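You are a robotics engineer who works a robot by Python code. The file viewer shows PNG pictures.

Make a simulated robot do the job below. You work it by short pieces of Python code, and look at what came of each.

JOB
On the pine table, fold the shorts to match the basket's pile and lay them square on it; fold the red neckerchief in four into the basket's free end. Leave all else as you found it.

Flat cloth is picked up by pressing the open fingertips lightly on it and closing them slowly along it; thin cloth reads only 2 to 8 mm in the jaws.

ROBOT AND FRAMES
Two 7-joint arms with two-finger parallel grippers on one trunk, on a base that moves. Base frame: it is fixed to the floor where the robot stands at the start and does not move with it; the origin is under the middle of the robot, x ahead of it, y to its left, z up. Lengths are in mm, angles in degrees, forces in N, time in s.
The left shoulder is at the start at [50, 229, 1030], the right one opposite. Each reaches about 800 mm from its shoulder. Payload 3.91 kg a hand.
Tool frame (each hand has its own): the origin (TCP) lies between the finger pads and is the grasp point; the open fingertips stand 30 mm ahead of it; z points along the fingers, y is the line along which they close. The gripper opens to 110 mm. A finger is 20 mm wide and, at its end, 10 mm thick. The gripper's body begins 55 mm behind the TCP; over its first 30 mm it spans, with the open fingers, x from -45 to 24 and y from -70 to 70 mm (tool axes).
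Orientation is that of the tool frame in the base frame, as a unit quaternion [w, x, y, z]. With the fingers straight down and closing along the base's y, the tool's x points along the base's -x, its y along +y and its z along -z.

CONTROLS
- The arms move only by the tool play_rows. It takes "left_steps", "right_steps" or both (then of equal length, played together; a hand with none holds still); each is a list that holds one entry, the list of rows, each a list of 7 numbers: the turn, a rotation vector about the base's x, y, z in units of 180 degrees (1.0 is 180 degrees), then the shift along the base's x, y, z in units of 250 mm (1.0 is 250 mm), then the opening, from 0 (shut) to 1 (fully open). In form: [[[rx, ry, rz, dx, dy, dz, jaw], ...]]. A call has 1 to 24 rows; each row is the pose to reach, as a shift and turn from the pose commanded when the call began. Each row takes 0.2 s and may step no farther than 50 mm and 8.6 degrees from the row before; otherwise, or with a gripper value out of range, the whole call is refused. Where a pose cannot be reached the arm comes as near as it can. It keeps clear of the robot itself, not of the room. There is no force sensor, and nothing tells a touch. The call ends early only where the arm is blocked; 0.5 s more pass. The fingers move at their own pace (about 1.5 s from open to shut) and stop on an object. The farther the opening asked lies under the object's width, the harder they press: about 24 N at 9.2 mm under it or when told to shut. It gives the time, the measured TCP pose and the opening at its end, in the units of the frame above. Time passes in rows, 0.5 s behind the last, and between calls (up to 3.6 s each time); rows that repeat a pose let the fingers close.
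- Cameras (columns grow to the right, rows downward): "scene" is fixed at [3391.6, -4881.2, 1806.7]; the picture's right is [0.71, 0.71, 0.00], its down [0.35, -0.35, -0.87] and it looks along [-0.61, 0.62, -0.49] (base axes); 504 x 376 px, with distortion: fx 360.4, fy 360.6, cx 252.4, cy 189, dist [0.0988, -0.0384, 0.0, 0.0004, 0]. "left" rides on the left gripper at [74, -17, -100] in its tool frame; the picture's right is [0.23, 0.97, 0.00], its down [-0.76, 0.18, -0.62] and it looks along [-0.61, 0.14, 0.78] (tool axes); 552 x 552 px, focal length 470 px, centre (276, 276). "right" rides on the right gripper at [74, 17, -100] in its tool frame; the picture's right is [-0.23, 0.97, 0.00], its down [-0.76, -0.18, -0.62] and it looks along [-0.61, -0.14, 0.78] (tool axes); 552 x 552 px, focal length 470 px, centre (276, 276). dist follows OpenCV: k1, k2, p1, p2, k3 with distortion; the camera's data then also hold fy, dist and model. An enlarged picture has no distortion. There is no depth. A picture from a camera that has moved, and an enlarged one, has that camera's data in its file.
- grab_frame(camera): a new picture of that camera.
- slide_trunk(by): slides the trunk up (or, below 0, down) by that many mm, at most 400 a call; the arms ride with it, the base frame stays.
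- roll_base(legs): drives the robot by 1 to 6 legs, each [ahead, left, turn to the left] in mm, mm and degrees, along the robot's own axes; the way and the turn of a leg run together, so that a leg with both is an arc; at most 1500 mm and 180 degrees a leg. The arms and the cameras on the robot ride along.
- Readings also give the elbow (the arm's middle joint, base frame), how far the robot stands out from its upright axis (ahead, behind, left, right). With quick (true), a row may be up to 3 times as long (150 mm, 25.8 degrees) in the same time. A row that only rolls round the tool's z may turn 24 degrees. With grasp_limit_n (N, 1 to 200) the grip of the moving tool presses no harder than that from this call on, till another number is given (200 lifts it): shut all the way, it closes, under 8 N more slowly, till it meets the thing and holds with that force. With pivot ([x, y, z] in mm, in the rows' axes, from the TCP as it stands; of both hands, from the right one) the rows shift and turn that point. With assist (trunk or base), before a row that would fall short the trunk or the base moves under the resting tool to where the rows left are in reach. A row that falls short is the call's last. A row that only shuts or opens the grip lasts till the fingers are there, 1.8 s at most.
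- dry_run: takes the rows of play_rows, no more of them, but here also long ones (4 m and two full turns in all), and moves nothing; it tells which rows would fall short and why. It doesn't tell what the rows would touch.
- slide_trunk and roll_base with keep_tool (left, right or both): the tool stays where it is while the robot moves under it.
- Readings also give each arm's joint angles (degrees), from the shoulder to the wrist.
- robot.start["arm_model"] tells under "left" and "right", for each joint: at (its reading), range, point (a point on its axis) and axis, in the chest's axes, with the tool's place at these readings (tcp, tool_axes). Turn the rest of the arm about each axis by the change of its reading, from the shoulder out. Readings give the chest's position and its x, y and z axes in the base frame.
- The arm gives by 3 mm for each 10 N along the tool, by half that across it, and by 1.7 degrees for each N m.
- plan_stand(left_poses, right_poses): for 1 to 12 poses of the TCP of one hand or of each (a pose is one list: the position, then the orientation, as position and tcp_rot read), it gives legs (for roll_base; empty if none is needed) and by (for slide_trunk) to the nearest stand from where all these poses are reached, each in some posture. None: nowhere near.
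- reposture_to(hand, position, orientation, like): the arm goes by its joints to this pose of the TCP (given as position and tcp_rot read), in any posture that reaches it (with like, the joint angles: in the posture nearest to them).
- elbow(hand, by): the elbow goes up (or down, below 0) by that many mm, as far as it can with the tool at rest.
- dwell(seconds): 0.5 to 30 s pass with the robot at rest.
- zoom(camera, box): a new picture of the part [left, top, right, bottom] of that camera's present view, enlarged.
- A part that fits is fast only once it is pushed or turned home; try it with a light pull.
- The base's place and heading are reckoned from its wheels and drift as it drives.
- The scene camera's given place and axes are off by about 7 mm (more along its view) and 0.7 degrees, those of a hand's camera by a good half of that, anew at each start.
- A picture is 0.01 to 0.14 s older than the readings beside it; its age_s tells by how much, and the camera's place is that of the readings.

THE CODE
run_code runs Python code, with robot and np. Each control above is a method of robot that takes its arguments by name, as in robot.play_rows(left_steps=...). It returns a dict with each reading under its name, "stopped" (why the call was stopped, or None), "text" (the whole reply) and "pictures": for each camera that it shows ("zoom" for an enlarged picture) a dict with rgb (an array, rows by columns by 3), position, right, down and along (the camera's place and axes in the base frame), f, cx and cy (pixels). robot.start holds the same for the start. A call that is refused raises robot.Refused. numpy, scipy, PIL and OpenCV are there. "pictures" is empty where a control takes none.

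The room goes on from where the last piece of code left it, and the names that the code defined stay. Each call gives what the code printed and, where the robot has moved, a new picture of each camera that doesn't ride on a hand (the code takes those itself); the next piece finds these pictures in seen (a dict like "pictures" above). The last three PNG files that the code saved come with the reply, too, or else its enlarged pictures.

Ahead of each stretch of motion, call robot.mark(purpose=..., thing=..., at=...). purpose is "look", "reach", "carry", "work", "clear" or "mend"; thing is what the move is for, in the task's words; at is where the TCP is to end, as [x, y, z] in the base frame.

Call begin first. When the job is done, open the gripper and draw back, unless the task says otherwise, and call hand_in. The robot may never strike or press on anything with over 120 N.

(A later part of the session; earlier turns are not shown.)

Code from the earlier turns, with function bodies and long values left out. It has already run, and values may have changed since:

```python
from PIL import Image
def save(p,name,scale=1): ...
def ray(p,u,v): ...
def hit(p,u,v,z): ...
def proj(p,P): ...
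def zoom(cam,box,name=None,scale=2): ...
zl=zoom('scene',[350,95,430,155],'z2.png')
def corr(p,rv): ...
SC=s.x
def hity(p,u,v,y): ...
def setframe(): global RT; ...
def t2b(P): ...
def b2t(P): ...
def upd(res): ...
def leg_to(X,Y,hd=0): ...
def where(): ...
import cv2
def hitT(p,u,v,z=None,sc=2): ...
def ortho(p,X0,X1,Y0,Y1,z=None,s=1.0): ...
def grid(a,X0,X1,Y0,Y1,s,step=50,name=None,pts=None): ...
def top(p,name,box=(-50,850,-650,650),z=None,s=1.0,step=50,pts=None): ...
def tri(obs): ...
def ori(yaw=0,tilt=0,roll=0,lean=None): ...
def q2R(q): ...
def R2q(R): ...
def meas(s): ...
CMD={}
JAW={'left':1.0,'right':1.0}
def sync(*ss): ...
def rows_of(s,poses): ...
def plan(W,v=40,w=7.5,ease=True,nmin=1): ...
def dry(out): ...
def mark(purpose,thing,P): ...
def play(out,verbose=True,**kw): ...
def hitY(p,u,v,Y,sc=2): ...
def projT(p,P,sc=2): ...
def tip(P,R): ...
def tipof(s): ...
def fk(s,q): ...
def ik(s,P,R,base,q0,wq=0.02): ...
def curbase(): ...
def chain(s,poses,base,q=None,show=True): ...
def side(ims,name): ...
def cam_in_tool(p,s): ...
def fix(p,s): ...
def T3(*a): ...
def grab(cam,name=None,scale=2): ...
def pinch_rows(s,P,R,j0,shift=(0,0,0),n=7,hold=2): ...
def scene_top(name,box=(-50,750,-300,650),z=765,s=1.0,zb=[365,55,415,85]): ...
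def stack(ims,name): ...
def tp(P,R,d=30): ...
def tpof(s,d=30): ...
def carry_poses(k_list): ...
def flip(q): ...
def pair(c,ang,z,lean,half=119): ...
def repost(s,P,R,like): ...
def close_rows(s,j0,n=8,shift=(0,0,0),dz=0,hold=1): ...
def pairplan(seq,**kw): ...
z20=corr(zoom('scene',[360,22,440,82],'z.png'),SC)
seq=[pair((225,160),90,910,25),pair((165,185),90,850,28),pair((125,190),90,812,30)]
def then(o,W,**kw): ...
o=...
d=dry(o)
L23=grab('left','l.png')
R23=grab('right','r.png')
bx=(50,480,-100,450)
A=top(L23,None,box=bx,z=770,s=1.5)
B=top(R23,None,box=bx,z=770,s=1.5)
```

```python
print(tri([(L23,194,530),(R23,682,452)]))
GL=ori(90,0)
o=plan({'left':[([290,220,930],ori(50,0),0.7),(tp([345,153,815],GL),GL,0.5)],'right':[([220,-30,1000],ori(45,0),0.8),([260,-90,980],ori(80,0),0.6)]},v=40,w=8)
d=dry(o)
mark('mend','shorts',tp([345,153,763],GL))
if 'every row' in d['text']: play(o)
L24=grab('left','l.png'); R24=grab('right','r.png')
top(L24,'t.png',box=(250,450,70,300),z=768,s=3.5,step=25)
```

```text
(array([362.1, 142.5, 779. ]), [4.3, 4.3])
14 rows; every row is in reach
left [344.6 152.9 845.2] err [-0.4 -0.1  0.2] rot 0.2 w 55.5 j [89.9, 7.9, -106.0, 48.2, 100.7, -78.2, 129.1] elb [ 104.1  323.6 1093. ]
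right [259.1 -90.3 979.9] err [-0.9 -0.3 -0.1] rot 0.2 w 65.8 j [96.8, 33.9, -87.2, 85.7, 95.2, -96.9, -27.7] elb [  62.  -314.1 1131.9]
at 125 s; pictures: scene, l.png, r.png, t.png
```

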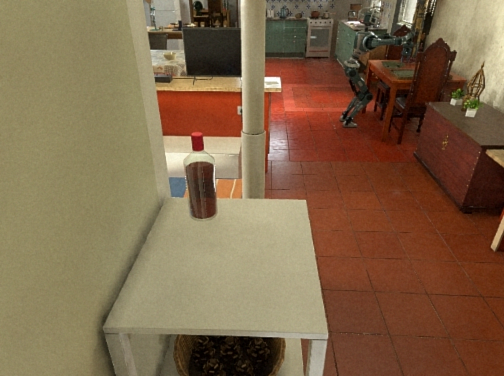

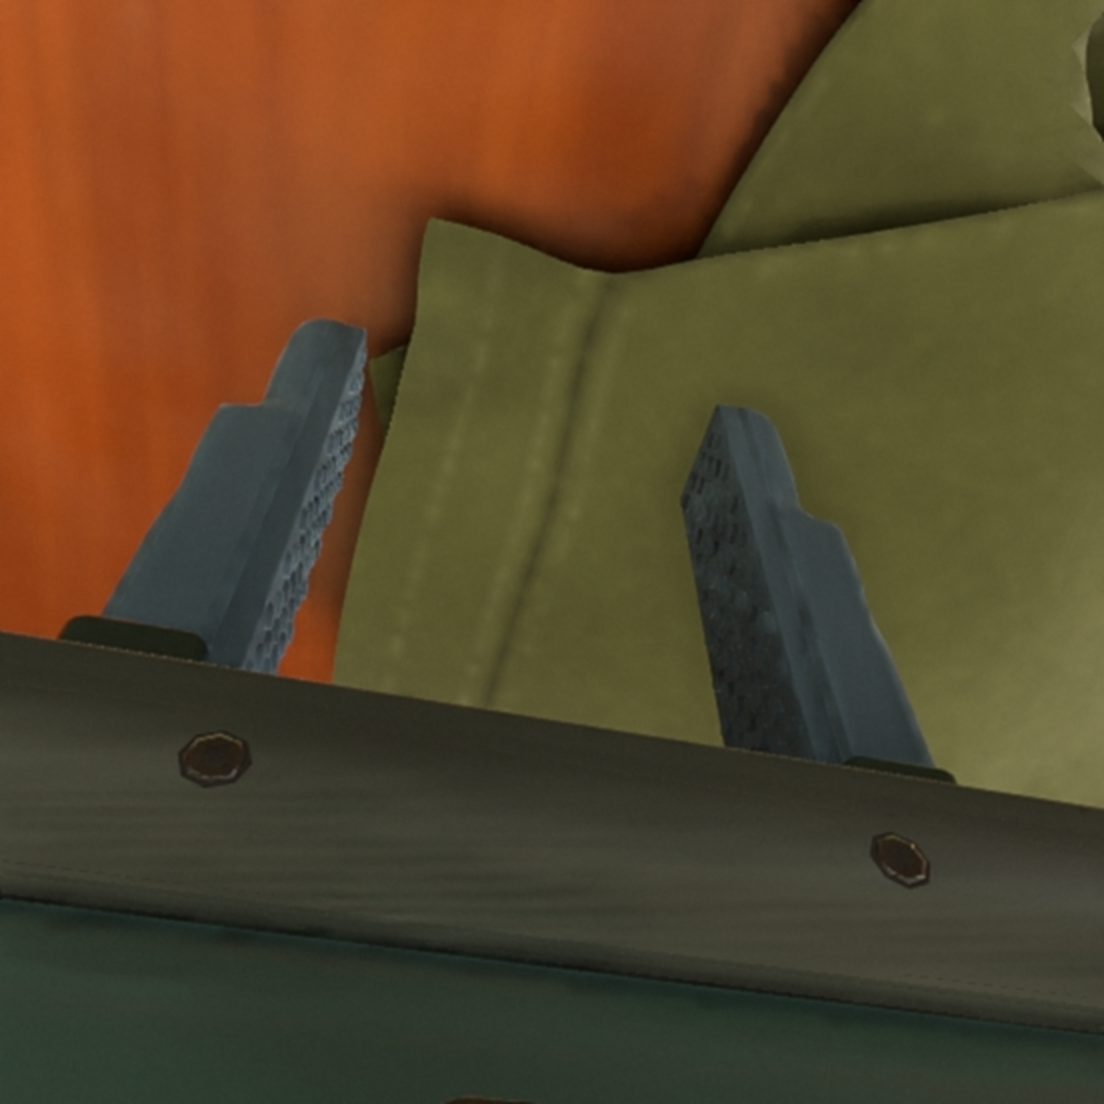

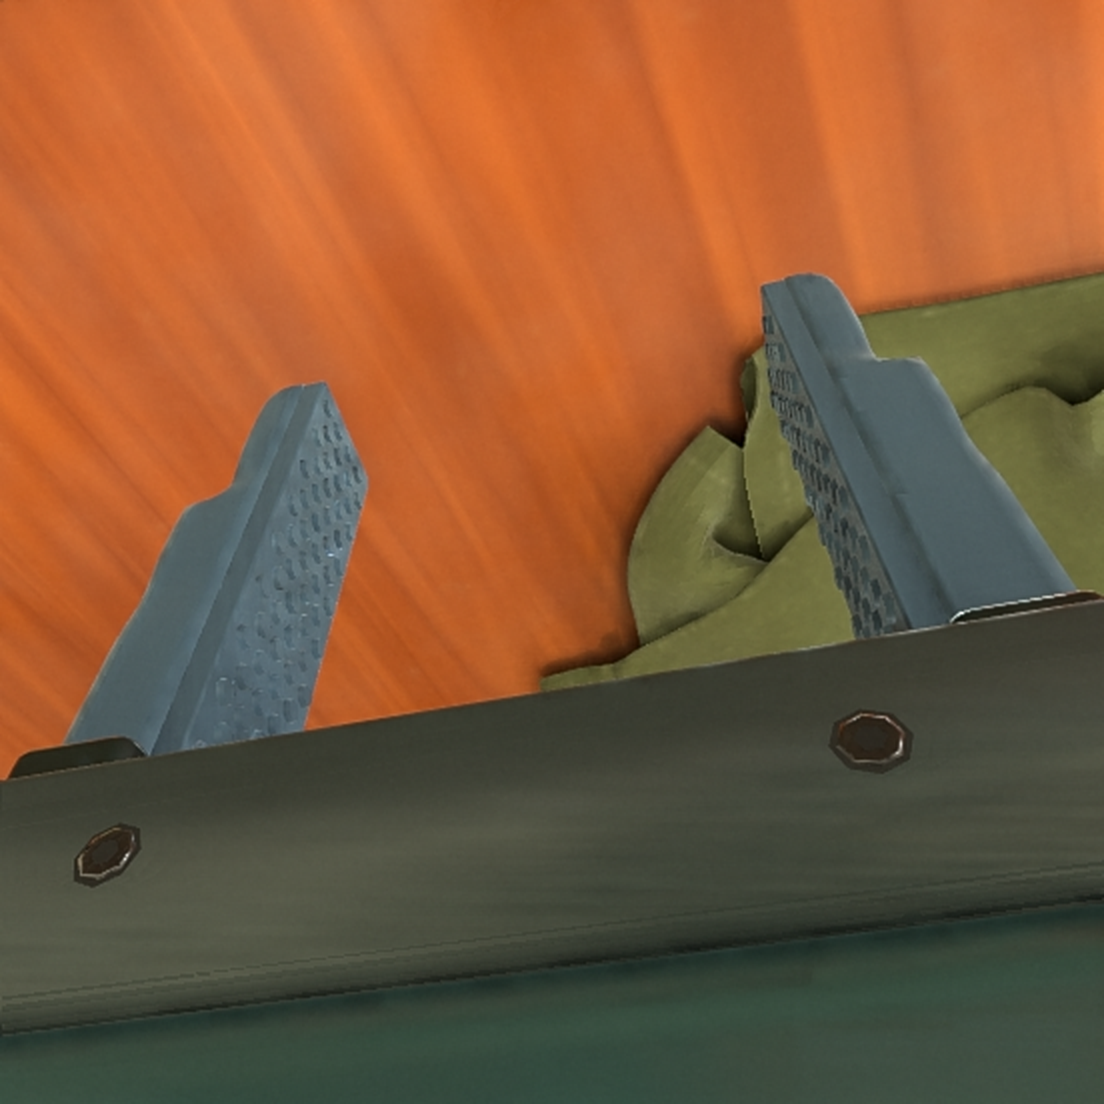

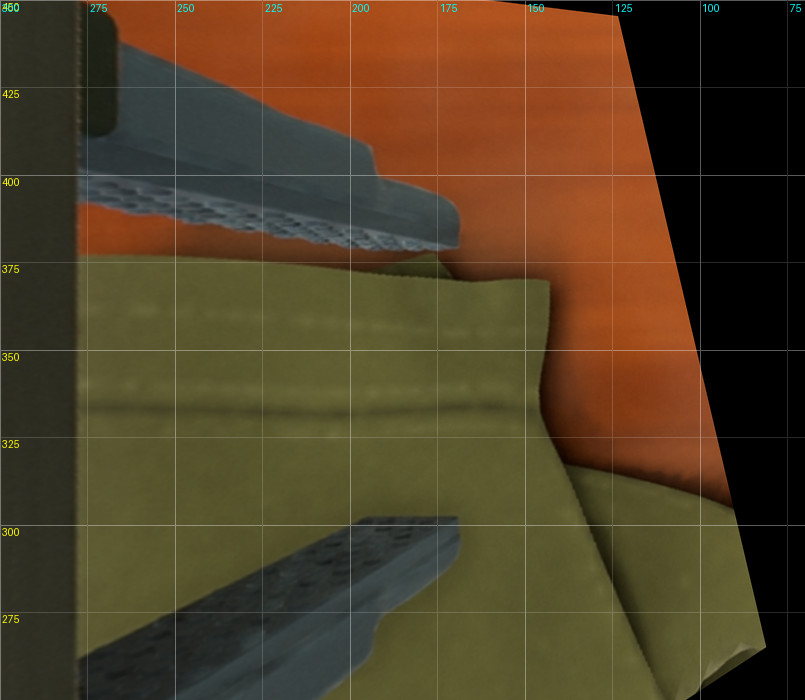

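```python
print(tri([(L24,431,218),(R23,682,452),(R24,541,678)]),tri([(L24,431,218),(L23,194,530)]))
o=plan({'left':[(tp([351,150,785],GL),GL,0.45),(tp([351,150,764],GL),GL,0.45)]},v=[18,9])
play(o); print(tpof('left'))
L25=grab('left','l0.png')
play({'left':close_rows('left',0.45,n=7,shift=(-20,0,0),hold=1)})
play(plan({'left':[(tp([325,152,815],GL),GL,0)]},v=16))
L26=grab('left','l.png'); R26=grab('right','r.png')
```

```text
(array([367.2, 144.4, 764.5]), [2.3, 1.3, 2.2]) (array([369.4, 140.6, 775.8]), [0.5, 0.5])
left [351.1 150.2 795.7] err [0.1 0.2 1.7] rot 0.3 w 49.5 j [84.8, 3.5, -108.5, 39.3, 101.4, -74.3, 125.0] elb [ 103.2  299.5 1063.8]
[351.  150.3 765.7]
left [332.  149.9 795.4] err [ 1.  -0.1  1.4] rot 0.4 w 8.0 j [86.2, 8.2, -109.0, 50.6, 99.6, -72.3, 131.4] elb [ 103.2  325.7 1072. ]
left [325.7 152.7 844.8] err [ 0.7  0.7 -0.2] rot 0.2 w 3.2 j [92.1, 11.4, -108.5, 57.5, 101.6, -75.8, 134.1] elb [ 102.4  342.  1103.9]
at 130 s; pictures: scene, l0.png, l.png, r.png
```

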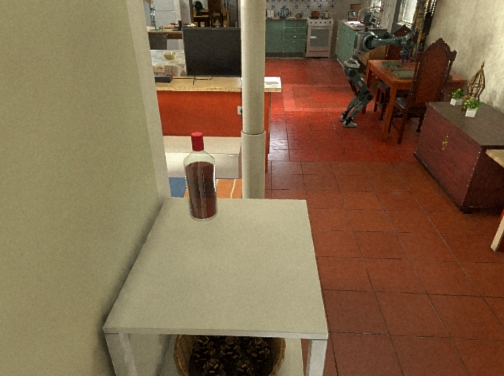

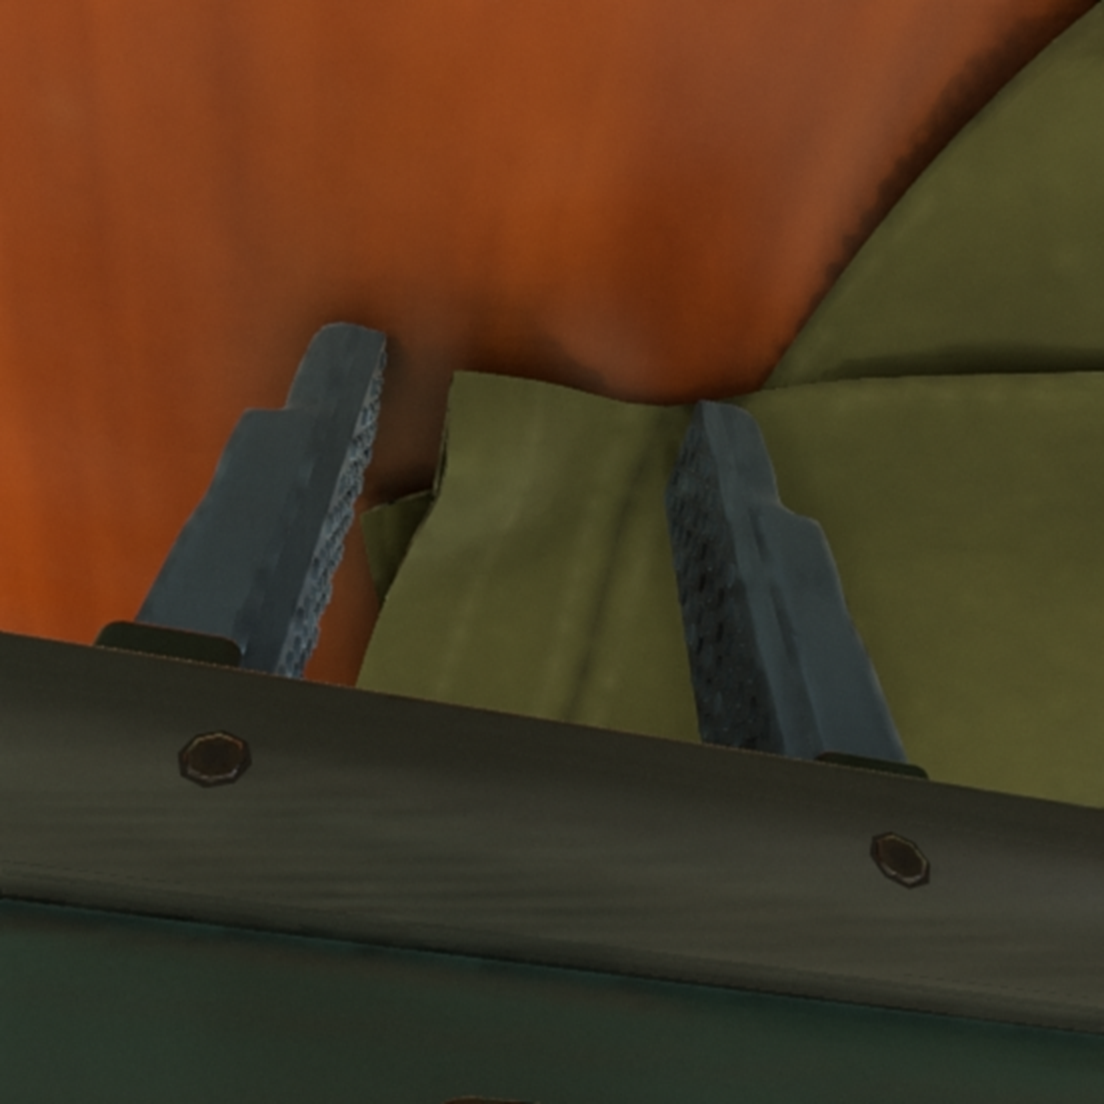

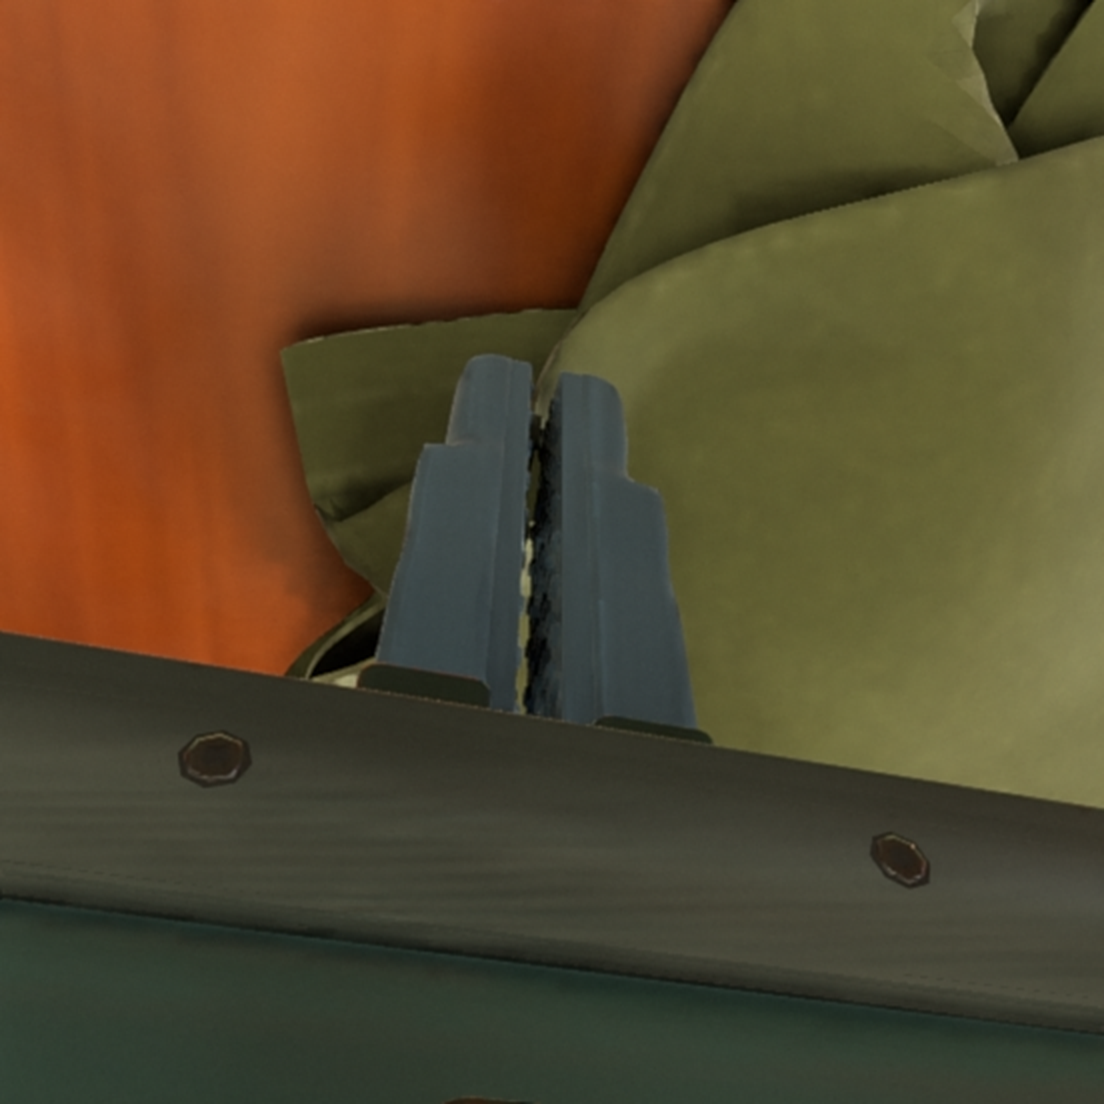

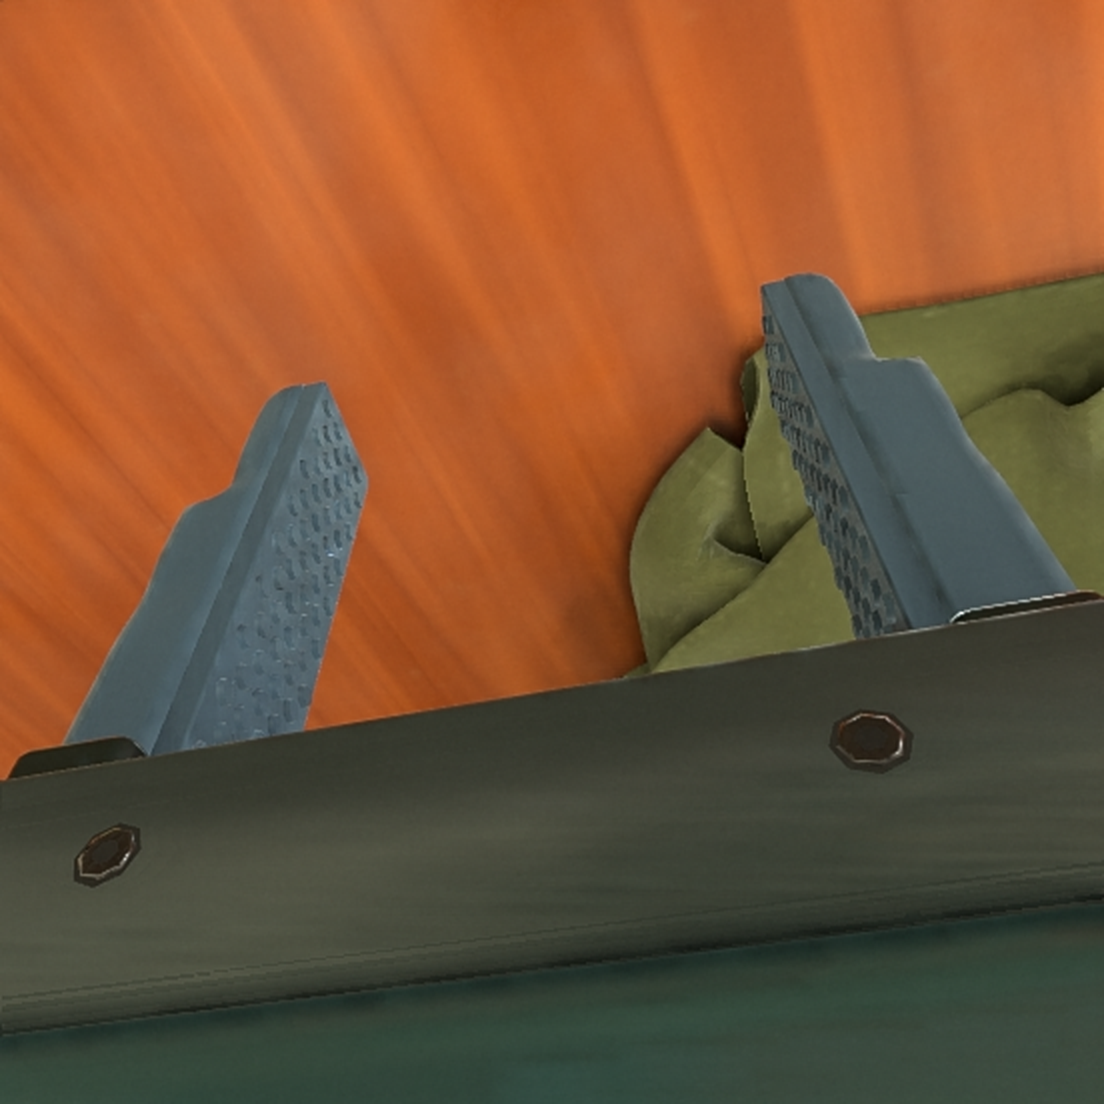

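```python
print([hitT(L26,u,v,766) for u,v in[(282,350),(315,510),(580,308)]])
GR=ori(110,0)
o=plan({'left':[(tp([280,190,865],GL),ori(40,0),0),(tp([255,265,895],GL),ori(-25,0),0),(tp([275,345,900],GL),ori(-85,0),0)],
        'right':[([290,-60,960],ori(85,0),0.55),([320,20,930],ori(95,0),0.55),(tp([352,130,850],GR),GR,0.5)]},v=36,w=8.2)
d=dry(o)
if 'every row' in d['text']: play(o)
R27=grab('right','r.png'); L27=grab('left','l.png')
top(R27,'t.png',box=(250,470,70,340),z=767,s=3.2,step=25)
```

```text
[array([377.5, 178.3, 766. ]), array([367.5, 219.1, 766. ]), array([318. , 154.5, 766. ])]
23 rows; right hand would fall short: row 22, 23 (row 22: joint 2 at its end (1 is at the shoulder); short by 16.0 mm and 2.0 degrees; no clear posture reaches the last pose from here; it does with the base 71.0 mm ahead and 71.0 to the left; with assist the robot looks for a place from which the rows are in reach)
at 130 s; pictures: scene, r.png, l.png, t.png
```

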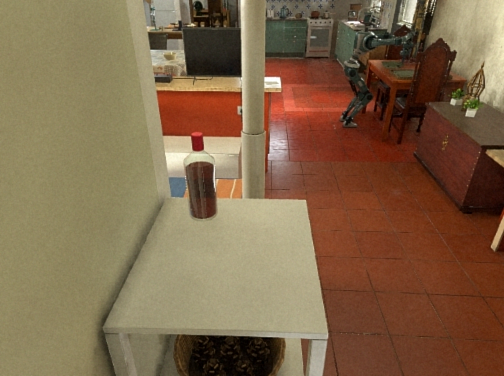

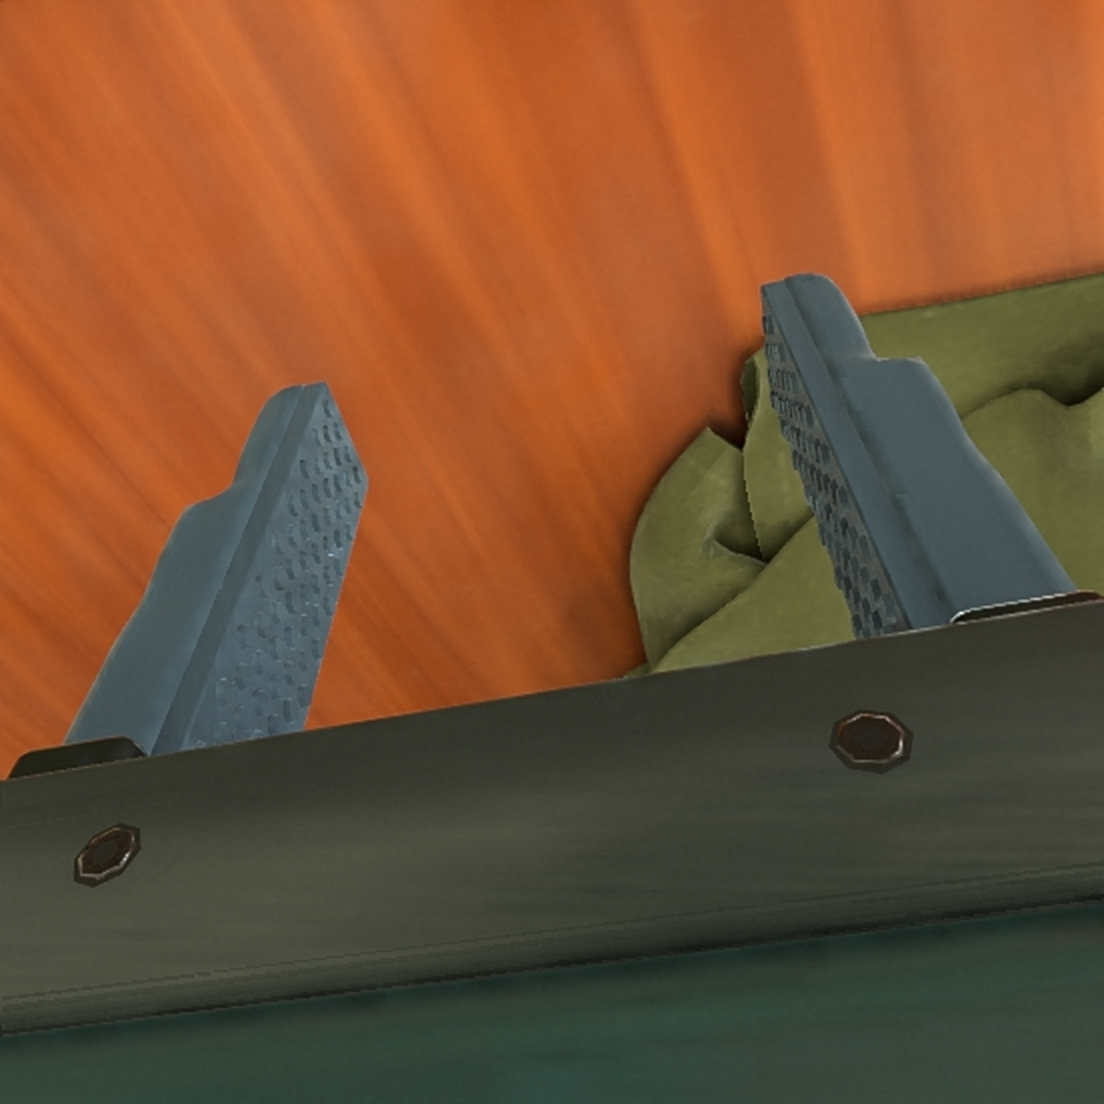

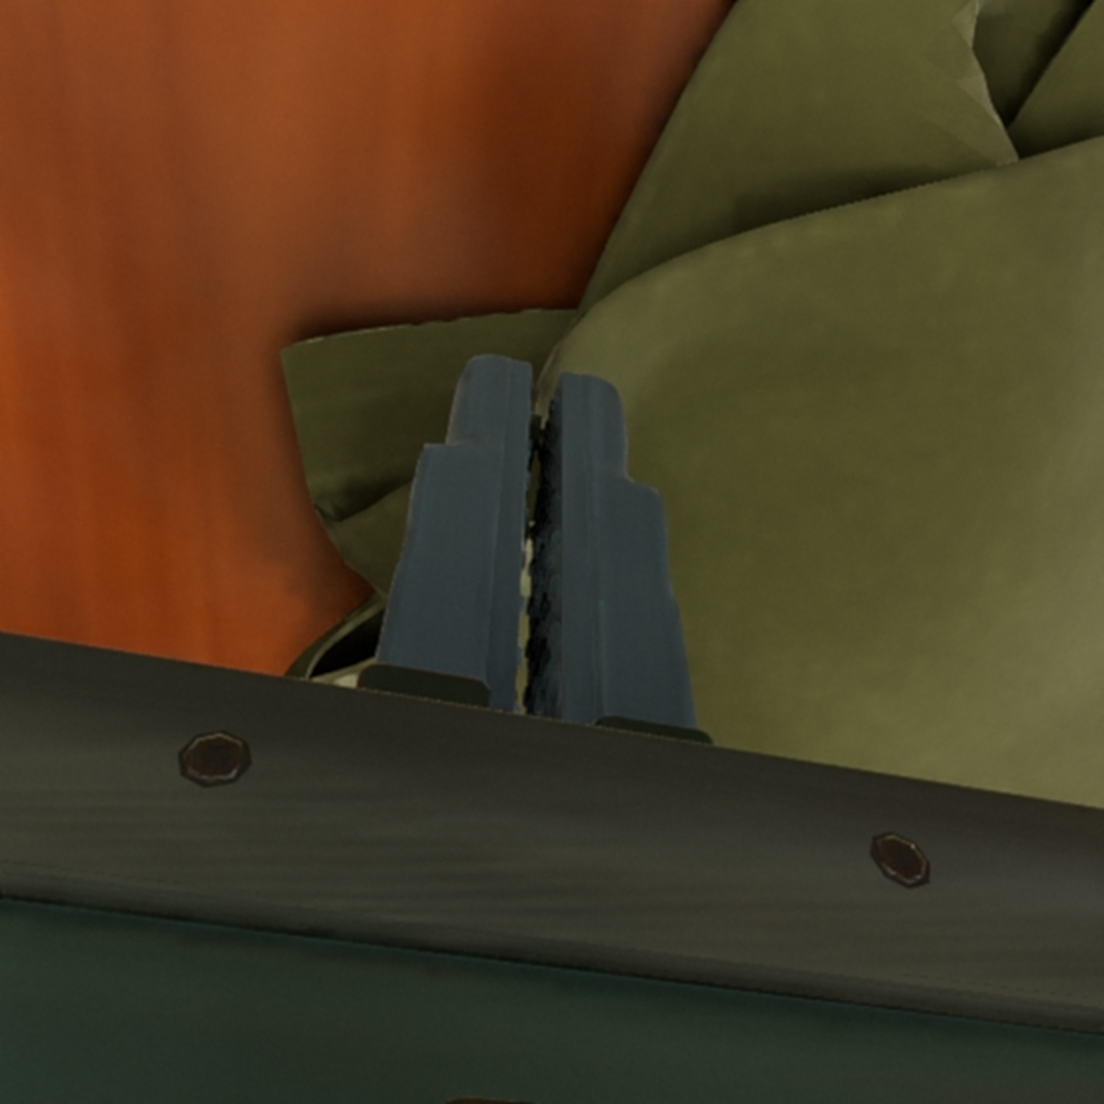

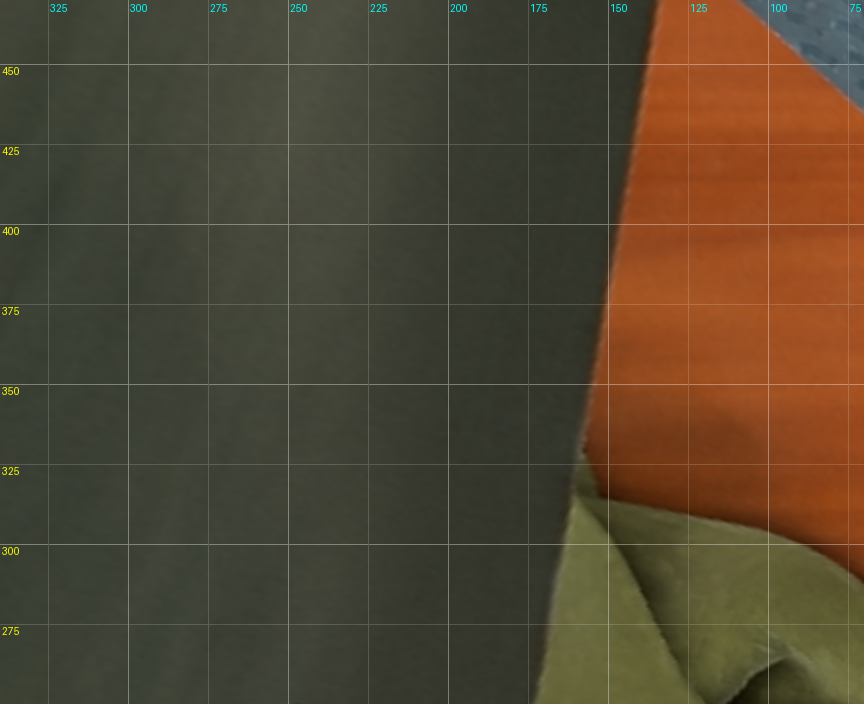

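```python
a=zoom('left',[120,130,320,330],'z.png',scale=1.8)
zl2=zoom('scene',[350,95,430,155])
side([Image.fromarray(zl['rgb']),Image.fromarray(zl2['rgb'])],'t.png')
for nm,(x0,y0,x1,y1) in dict(tleg=(190,230,245,300),chairRback=(290,230,340,315),chairRfront=(238,190,265,240),chairLfront=(185,110,215,165),chairRfar=(405,170,445,240)).items():
    g0=cv2.cvtColor(zl['rgb'],cv2.COLOR_RGB2GRAY); g1=cv2.cvtColor(zl2['rgb'],cv2.COLOR_RGB2GRAY)
    m=cv2.matchTemplate(g1[y0-10:y1+10,x0-10:x1+10],g0[y0:y1,x0:x1],cv2.TM_CCOEFF_NORMED); _,v,_,l_=cv2.minMaxLoc(m); print(nm,np.array(l_)-10,round(v,2))
```

```text
tleg [0 0] 0.92
chairRback [0 0] 0.97
chairRfront [0 0] 0.99
chairLfront [0 0] 0.98
chairRfar [0 0] 0.99
at 130 s; pictures: z.png, t.png
```

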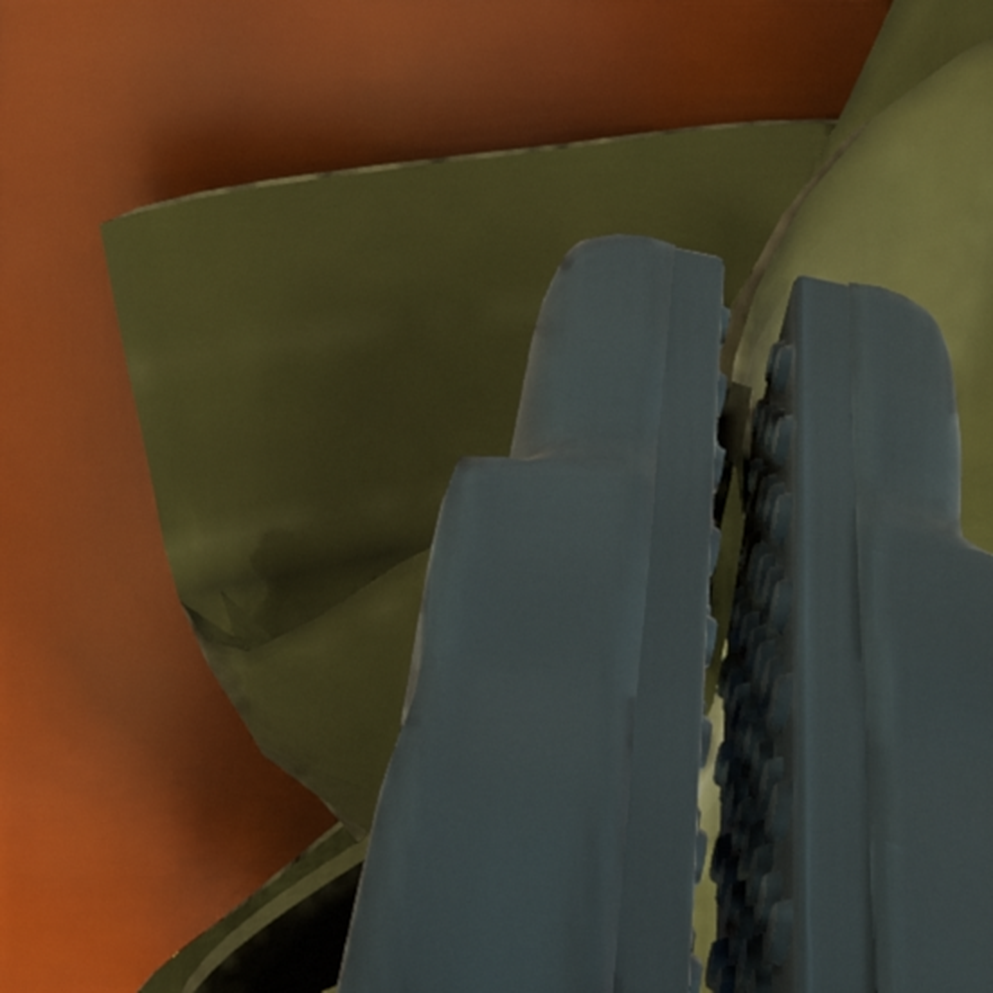

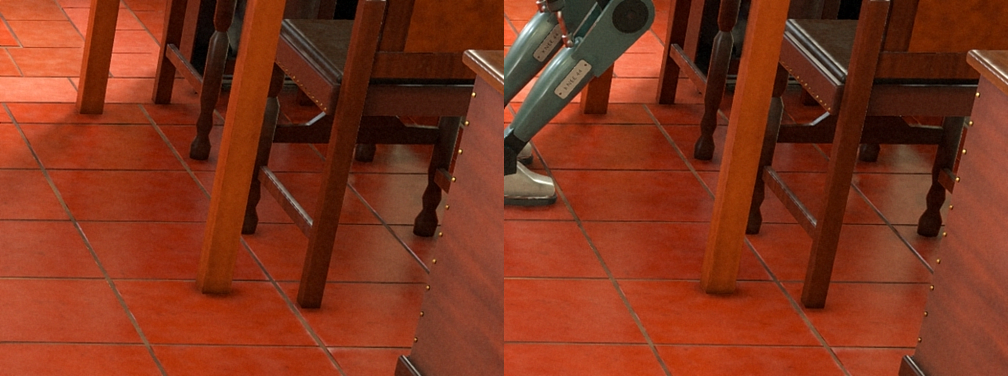

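```python
GR=ori(202,0)
o=plan({'left':[(tp([270,185,865],GL),ori(40,0),0),(tp([220,245,892],GL),ori(-25,0),0),(tp([190,300,900],GL),ori(-85,0),0)],
        'right':[([260,-70,970],ori(115,0),0.55),([260,-40,950],ori(150,0),0.55),([260,10,930],ori(185,0),0.55)]},v=36,w=8.2)
d=dry(o)
if 'every row' in d['text']:
    play(o)
    r=upd(robot.roll_base(legs=[leg_to(-172,122)])); print(r['stopped'],r.get('cut short')); sync(); where()
    o=plan({'right':[(tp([358,178,840],GR),GR,0.5)]},v=36)
    d=dry(o)
    if 'every row' in d['text']: play(o)
R27=grab('right','r.png'); zoom('scene',[372,45,422,82],'z.png')
top(R27,'t.png',box=(230,450,70,340),z=767,s=3.2,step=25)
```

```text
23 rows; every row is in reach
left [190.2 300.5 929.8] err [ 0.2  0.5 -0.2] rot 0.3 w 3.0 j [102.0, 51.6, -101.4, 106.7, 96.5, -86.2, -31.0] elb [  -1.7  531.  1138.1]
right [259.5  10.2 930.1] err [-0.5  0.2  0.1] rot 0.3 w 61.0 j [91.7, 18.9, -88.7, 79.1, 91.4, -92.4, -124.7] elb [  94.8 -240.1 1109.2]
None None
base T [-176.2  121.5    0. ] hd -0.1 chest z 1099.1 stands [620.0, 300.0, 520.0, 370.0] t 136.6
left [272.6 349.  929.4] w 3.0 j [102.0, 51.6, -101.4, 106.7, 96.5, -86.2, -30.9] elb [  82.   580.1 1138. ]
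right [340.6  58.1 929.8] w 61.0 j [91.7, 19.0, -88.7, 79.3, 91.4, -92.4, -124.5] elb [ 175.2 -191.3 1109.1]
5 rows; every row is in reach
right [357.8 178.7 870.2] err [-0.2  0.7  0.2] rot 0.1 w 54.8 j [85.5, -4.6, -90.2, 53.5, 86.3, -87.6, -143.9] elb [ 182.2  -64.6 1075. ]
at 138 s; pictures: scene, r.png, z.png, t.png
```

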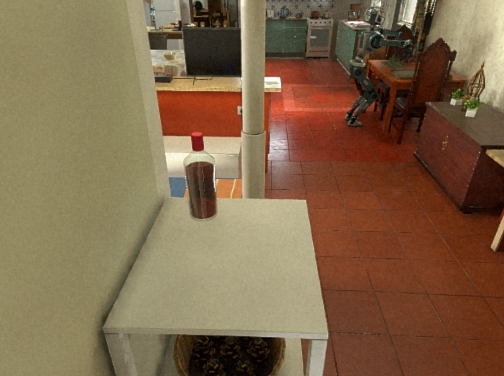

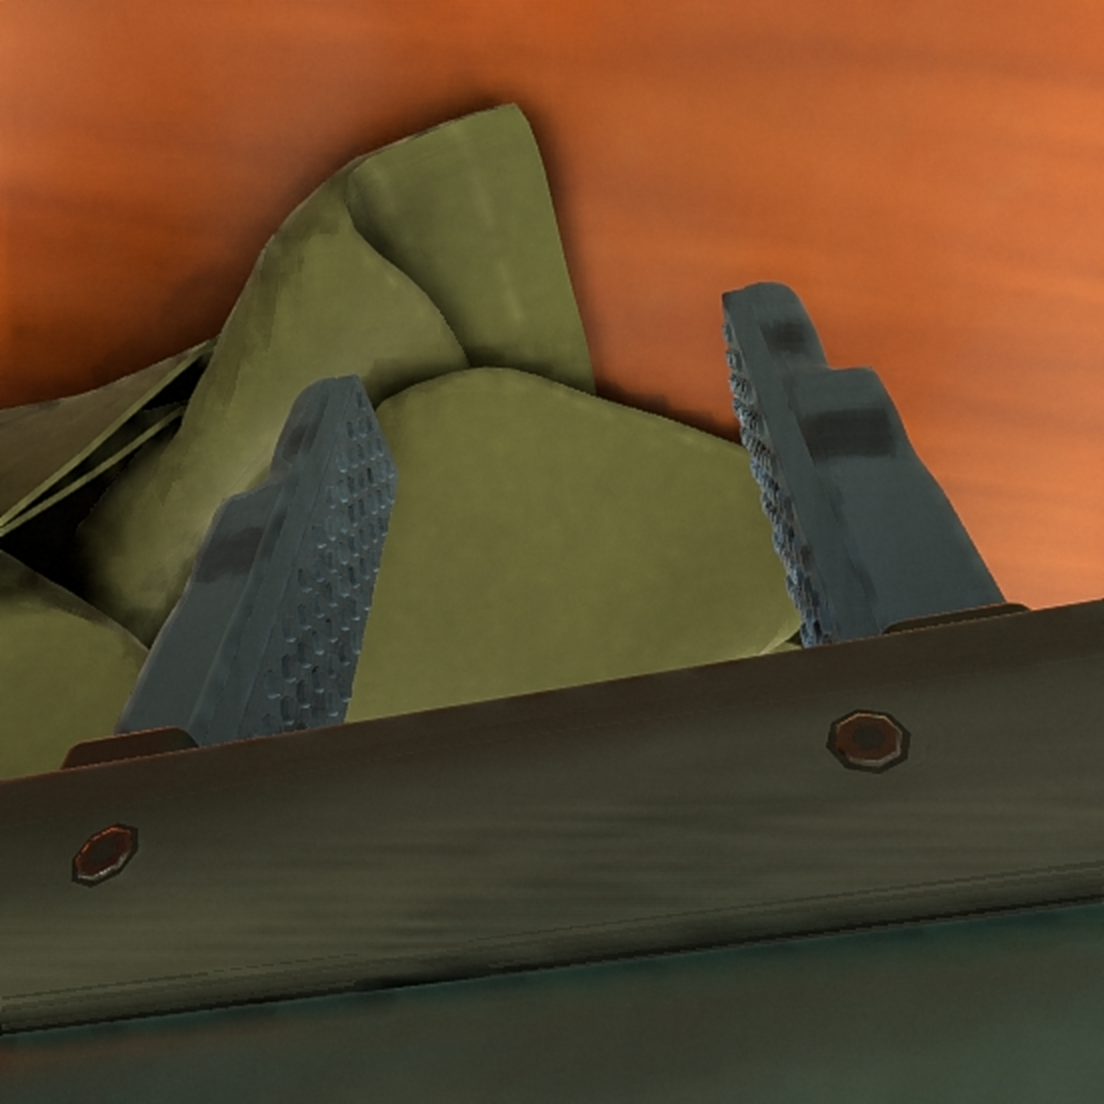

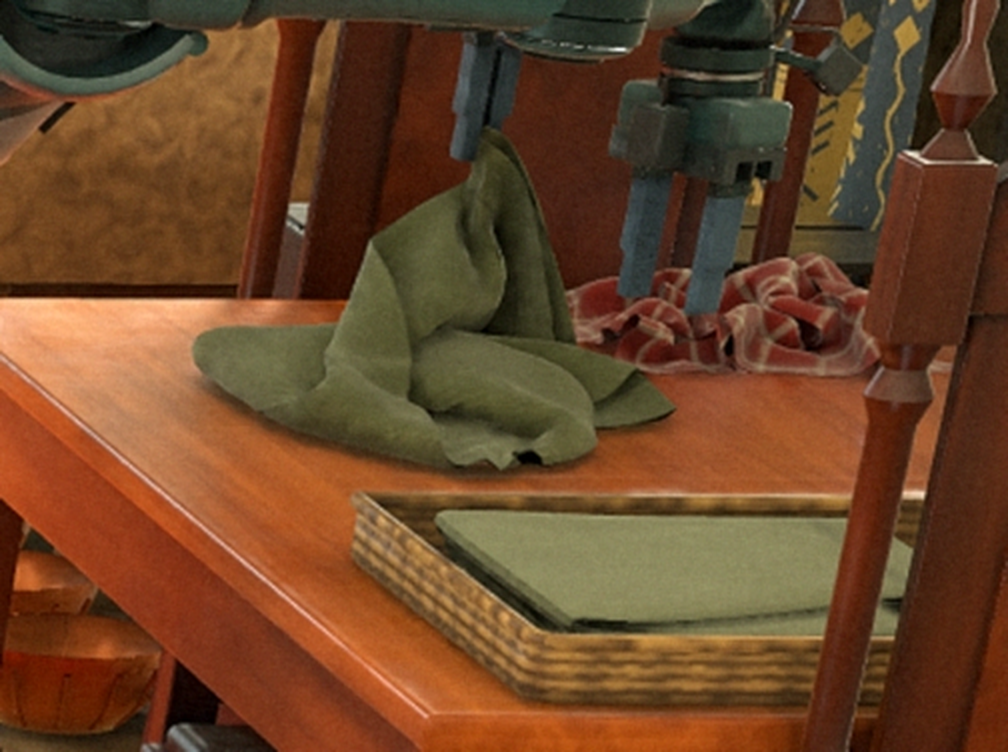

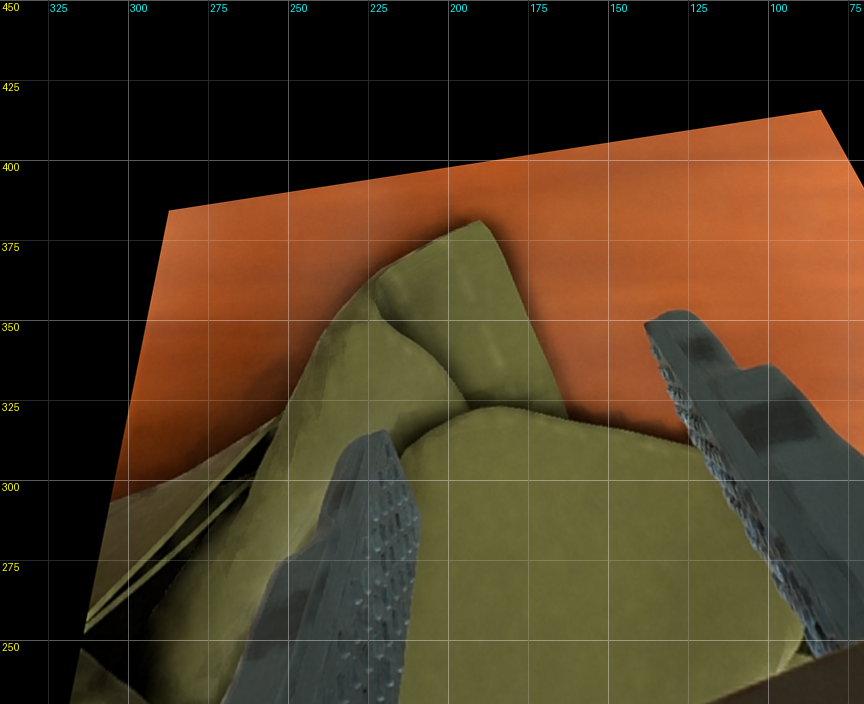

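```python
GR=ori(204,0)
o=plan({'right':[(tp([358,201,800],GR),GR,0.47),(tp([358,201,778],GR),GR,0.47),(tp([358,201,762.5],GR),GR,0.47)]},v=[24,16,9])
d=dry(o); play(o); print(tpof('right'))
R28=grab('right','r0.png')
play({'right':close_rows('right',0.47,n=7,shift=(-4,9,0),hold=1)})
play(plan({'right':[(tp([355,195,830],GR),GR,0)]},v=20))
R29=grab('right','r.png'); zoom('scene',[372,45,422,82],'z.png')
```

```text
7 rows; every row is in reach
right [357.9 201.6 796.9] err [-0.1  0.6  4.4] rot 0.4 w 51.8 j [78.6, -11.9, -94.1, 41.2, 84.3, -80.5, -150.1] elb [ 169.5  -26.  1038. ]
[357.7 201.7 766.9]
right [354.7 210.1 797.2] err [0.7 0.1 4.7] rot 0.1 w 5.5 j [78.5, -13.3, -94.1, 40.3, 83.8, -80.5, -149.6] elb [ 167.2  -18.3 1038. ]
right [354.9 195.5 860.4] err [-0.1  0.5  0.4] rot 0.2 w 5.0 j [85.1, -7.7, -92.0, 50.2, 87.2, -85.9, -146.1] elb [ 179.1  -47.8 1072.9]
at 144 s; pictures: scene, r0.png, r.png, z.png
```

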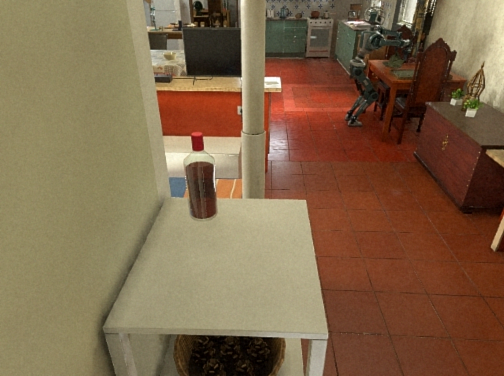

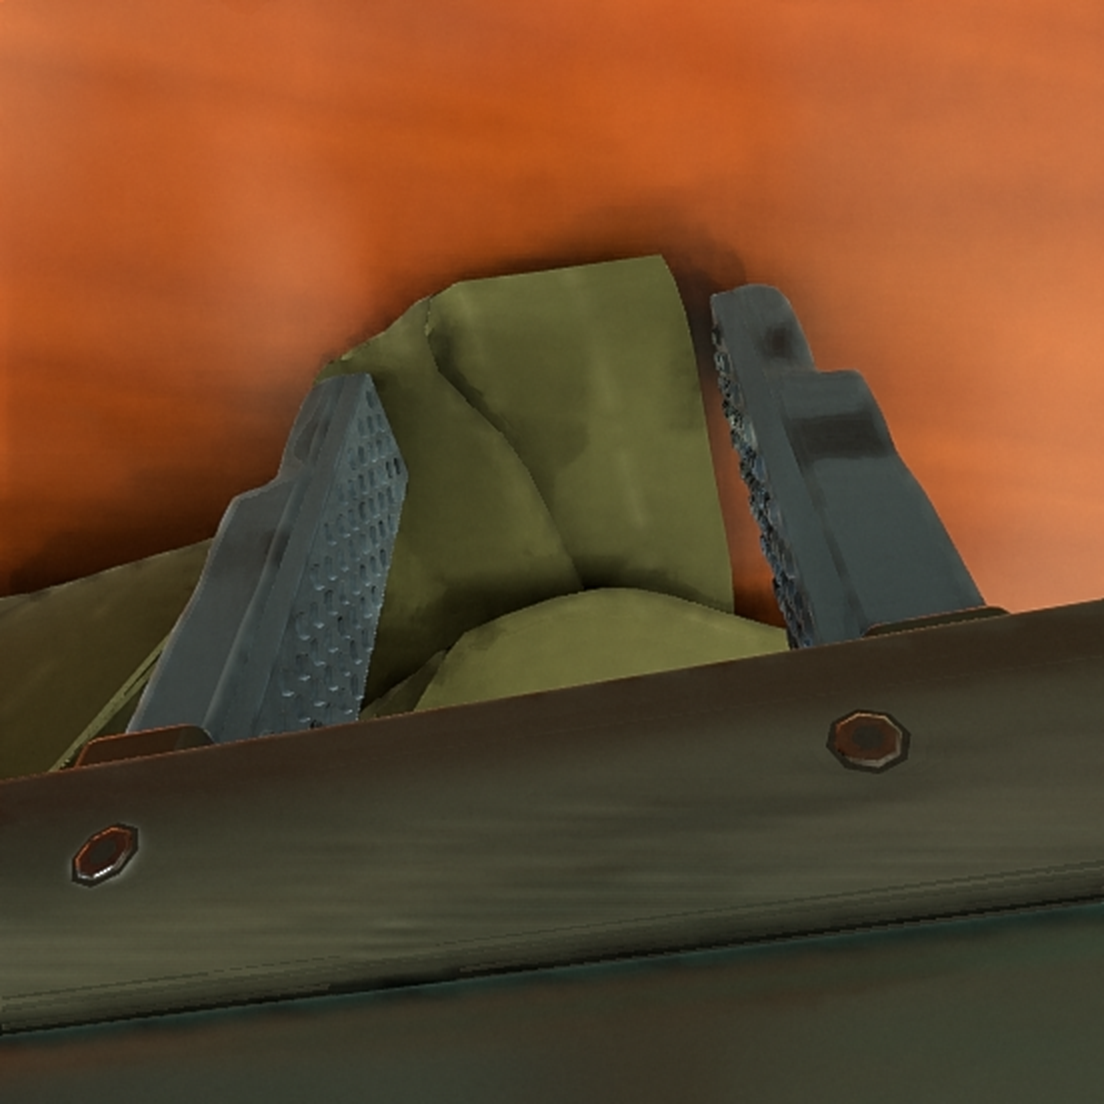

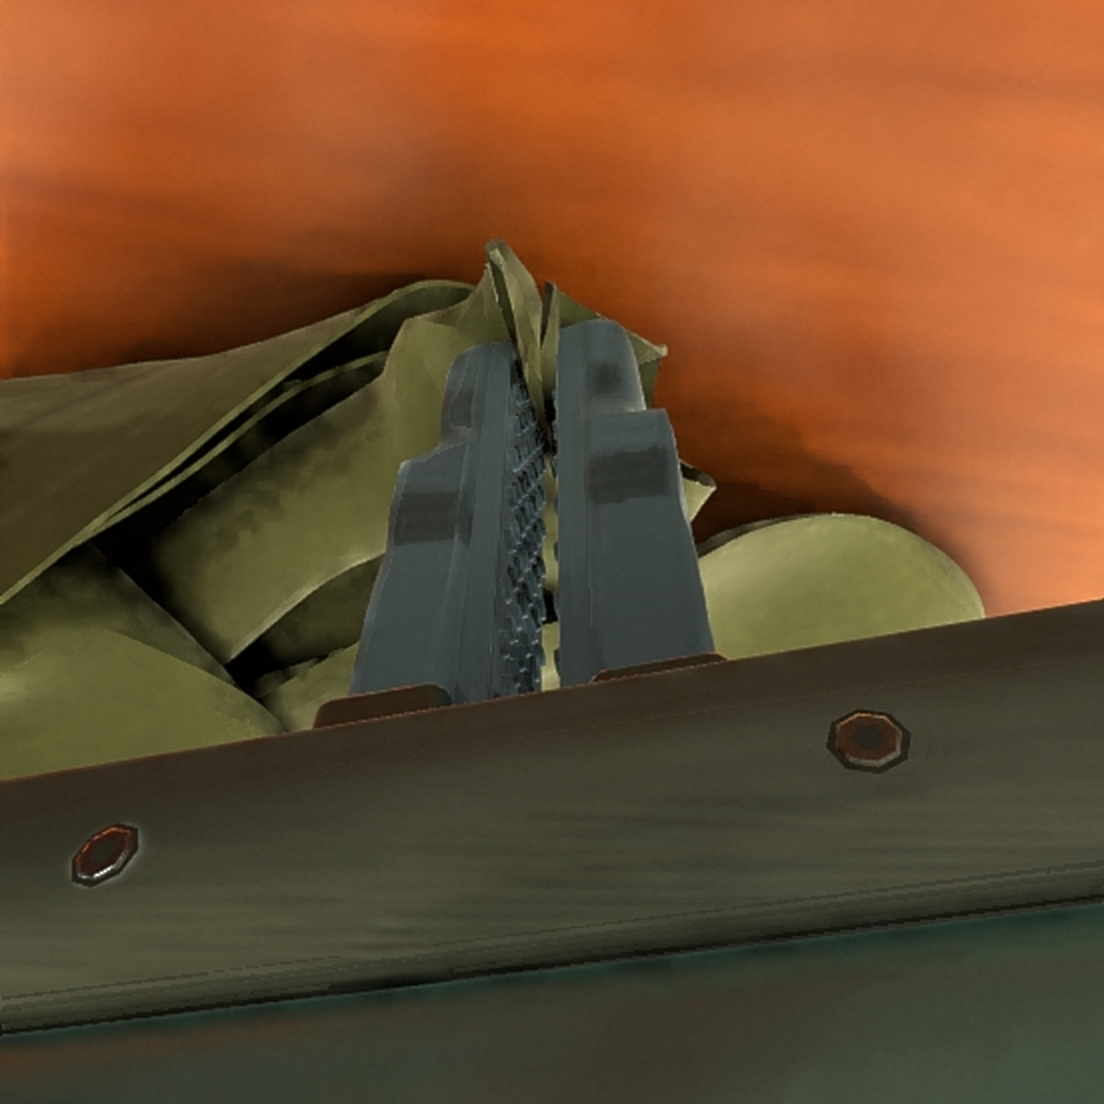

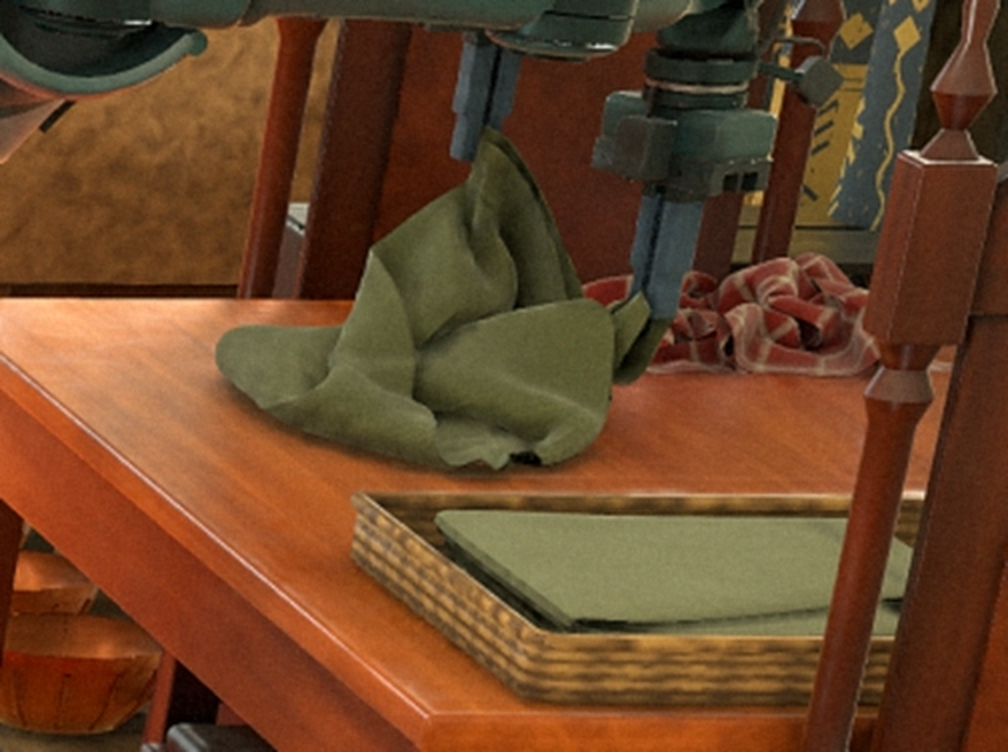

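```python
GL=ori(-90,0); GR=ori(90,0)
o=plan({'left':[(tp([285,335,950],GL),GL,0),(tp([290,310,1020],GL),GL,0),(tp([285,290,1075],GL),ori(-90,0,lean=(8,0)),0)],
        'right':[(tp([340,130,910],GR),ori(175,0),0),(tp([310,30,1000],GR),ori(130,0),0),(tp([285,-45,1075],GR),ori(90,0,lean=(8,0)),0)]},v=36,w=8)
d=dry(o)
if 'every row' in d['text']:
    play(o)
    r=upd(robot.slide_trunk(by=175)); print(r['stopped']); sync(); where()
L30=grab('left','l.png'); R30=grab('right','r.png'); z30=corr(zoom('scene',[355,10,450,81],'z.png'),SC)
```

```text
16 rows; every row is in reach
left [ 285.2  288.9 1105.8] err [ 0.2 -1.1  0.8] rot 0.2 w 3.0 j [117.3, 39.8, -90.3, 97.5, 106.4, -99.8, -30.7] elb [ 101.1  532.2 1214.1]
right [ 285.1  -43.5 1105.5] err [0.1 1.5 0.5] rot 0.5 w 5.0 j [113.0, 38.8, -84.7, 97.0, 104.0, -102.7, -29.7] elb [ 108.2 -288.1 1200.1]
None
base T [-174.3  118.5    0. ] hd -0.1 chest z 1274.5 stands [510.0, 300.0, 470.0, 470.0] t 149.9
left [ 285.3  289.3 1279.5] w 3.0 j [117.9, 39.9, -91.3, 97.7, 106.7, -99.2, -30.8] elb [  98.9  532.7 1390.9]
right [ 285.1  -43.8 1279.4] w 5.0 j [113.0, 38.9, -84.9, 97.1, 104.1, -102.5, -29.7] elb [ 108.4 -288.1 1375.3]
at 151 s; pictures: scene, l.png, r.png, z.png
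```

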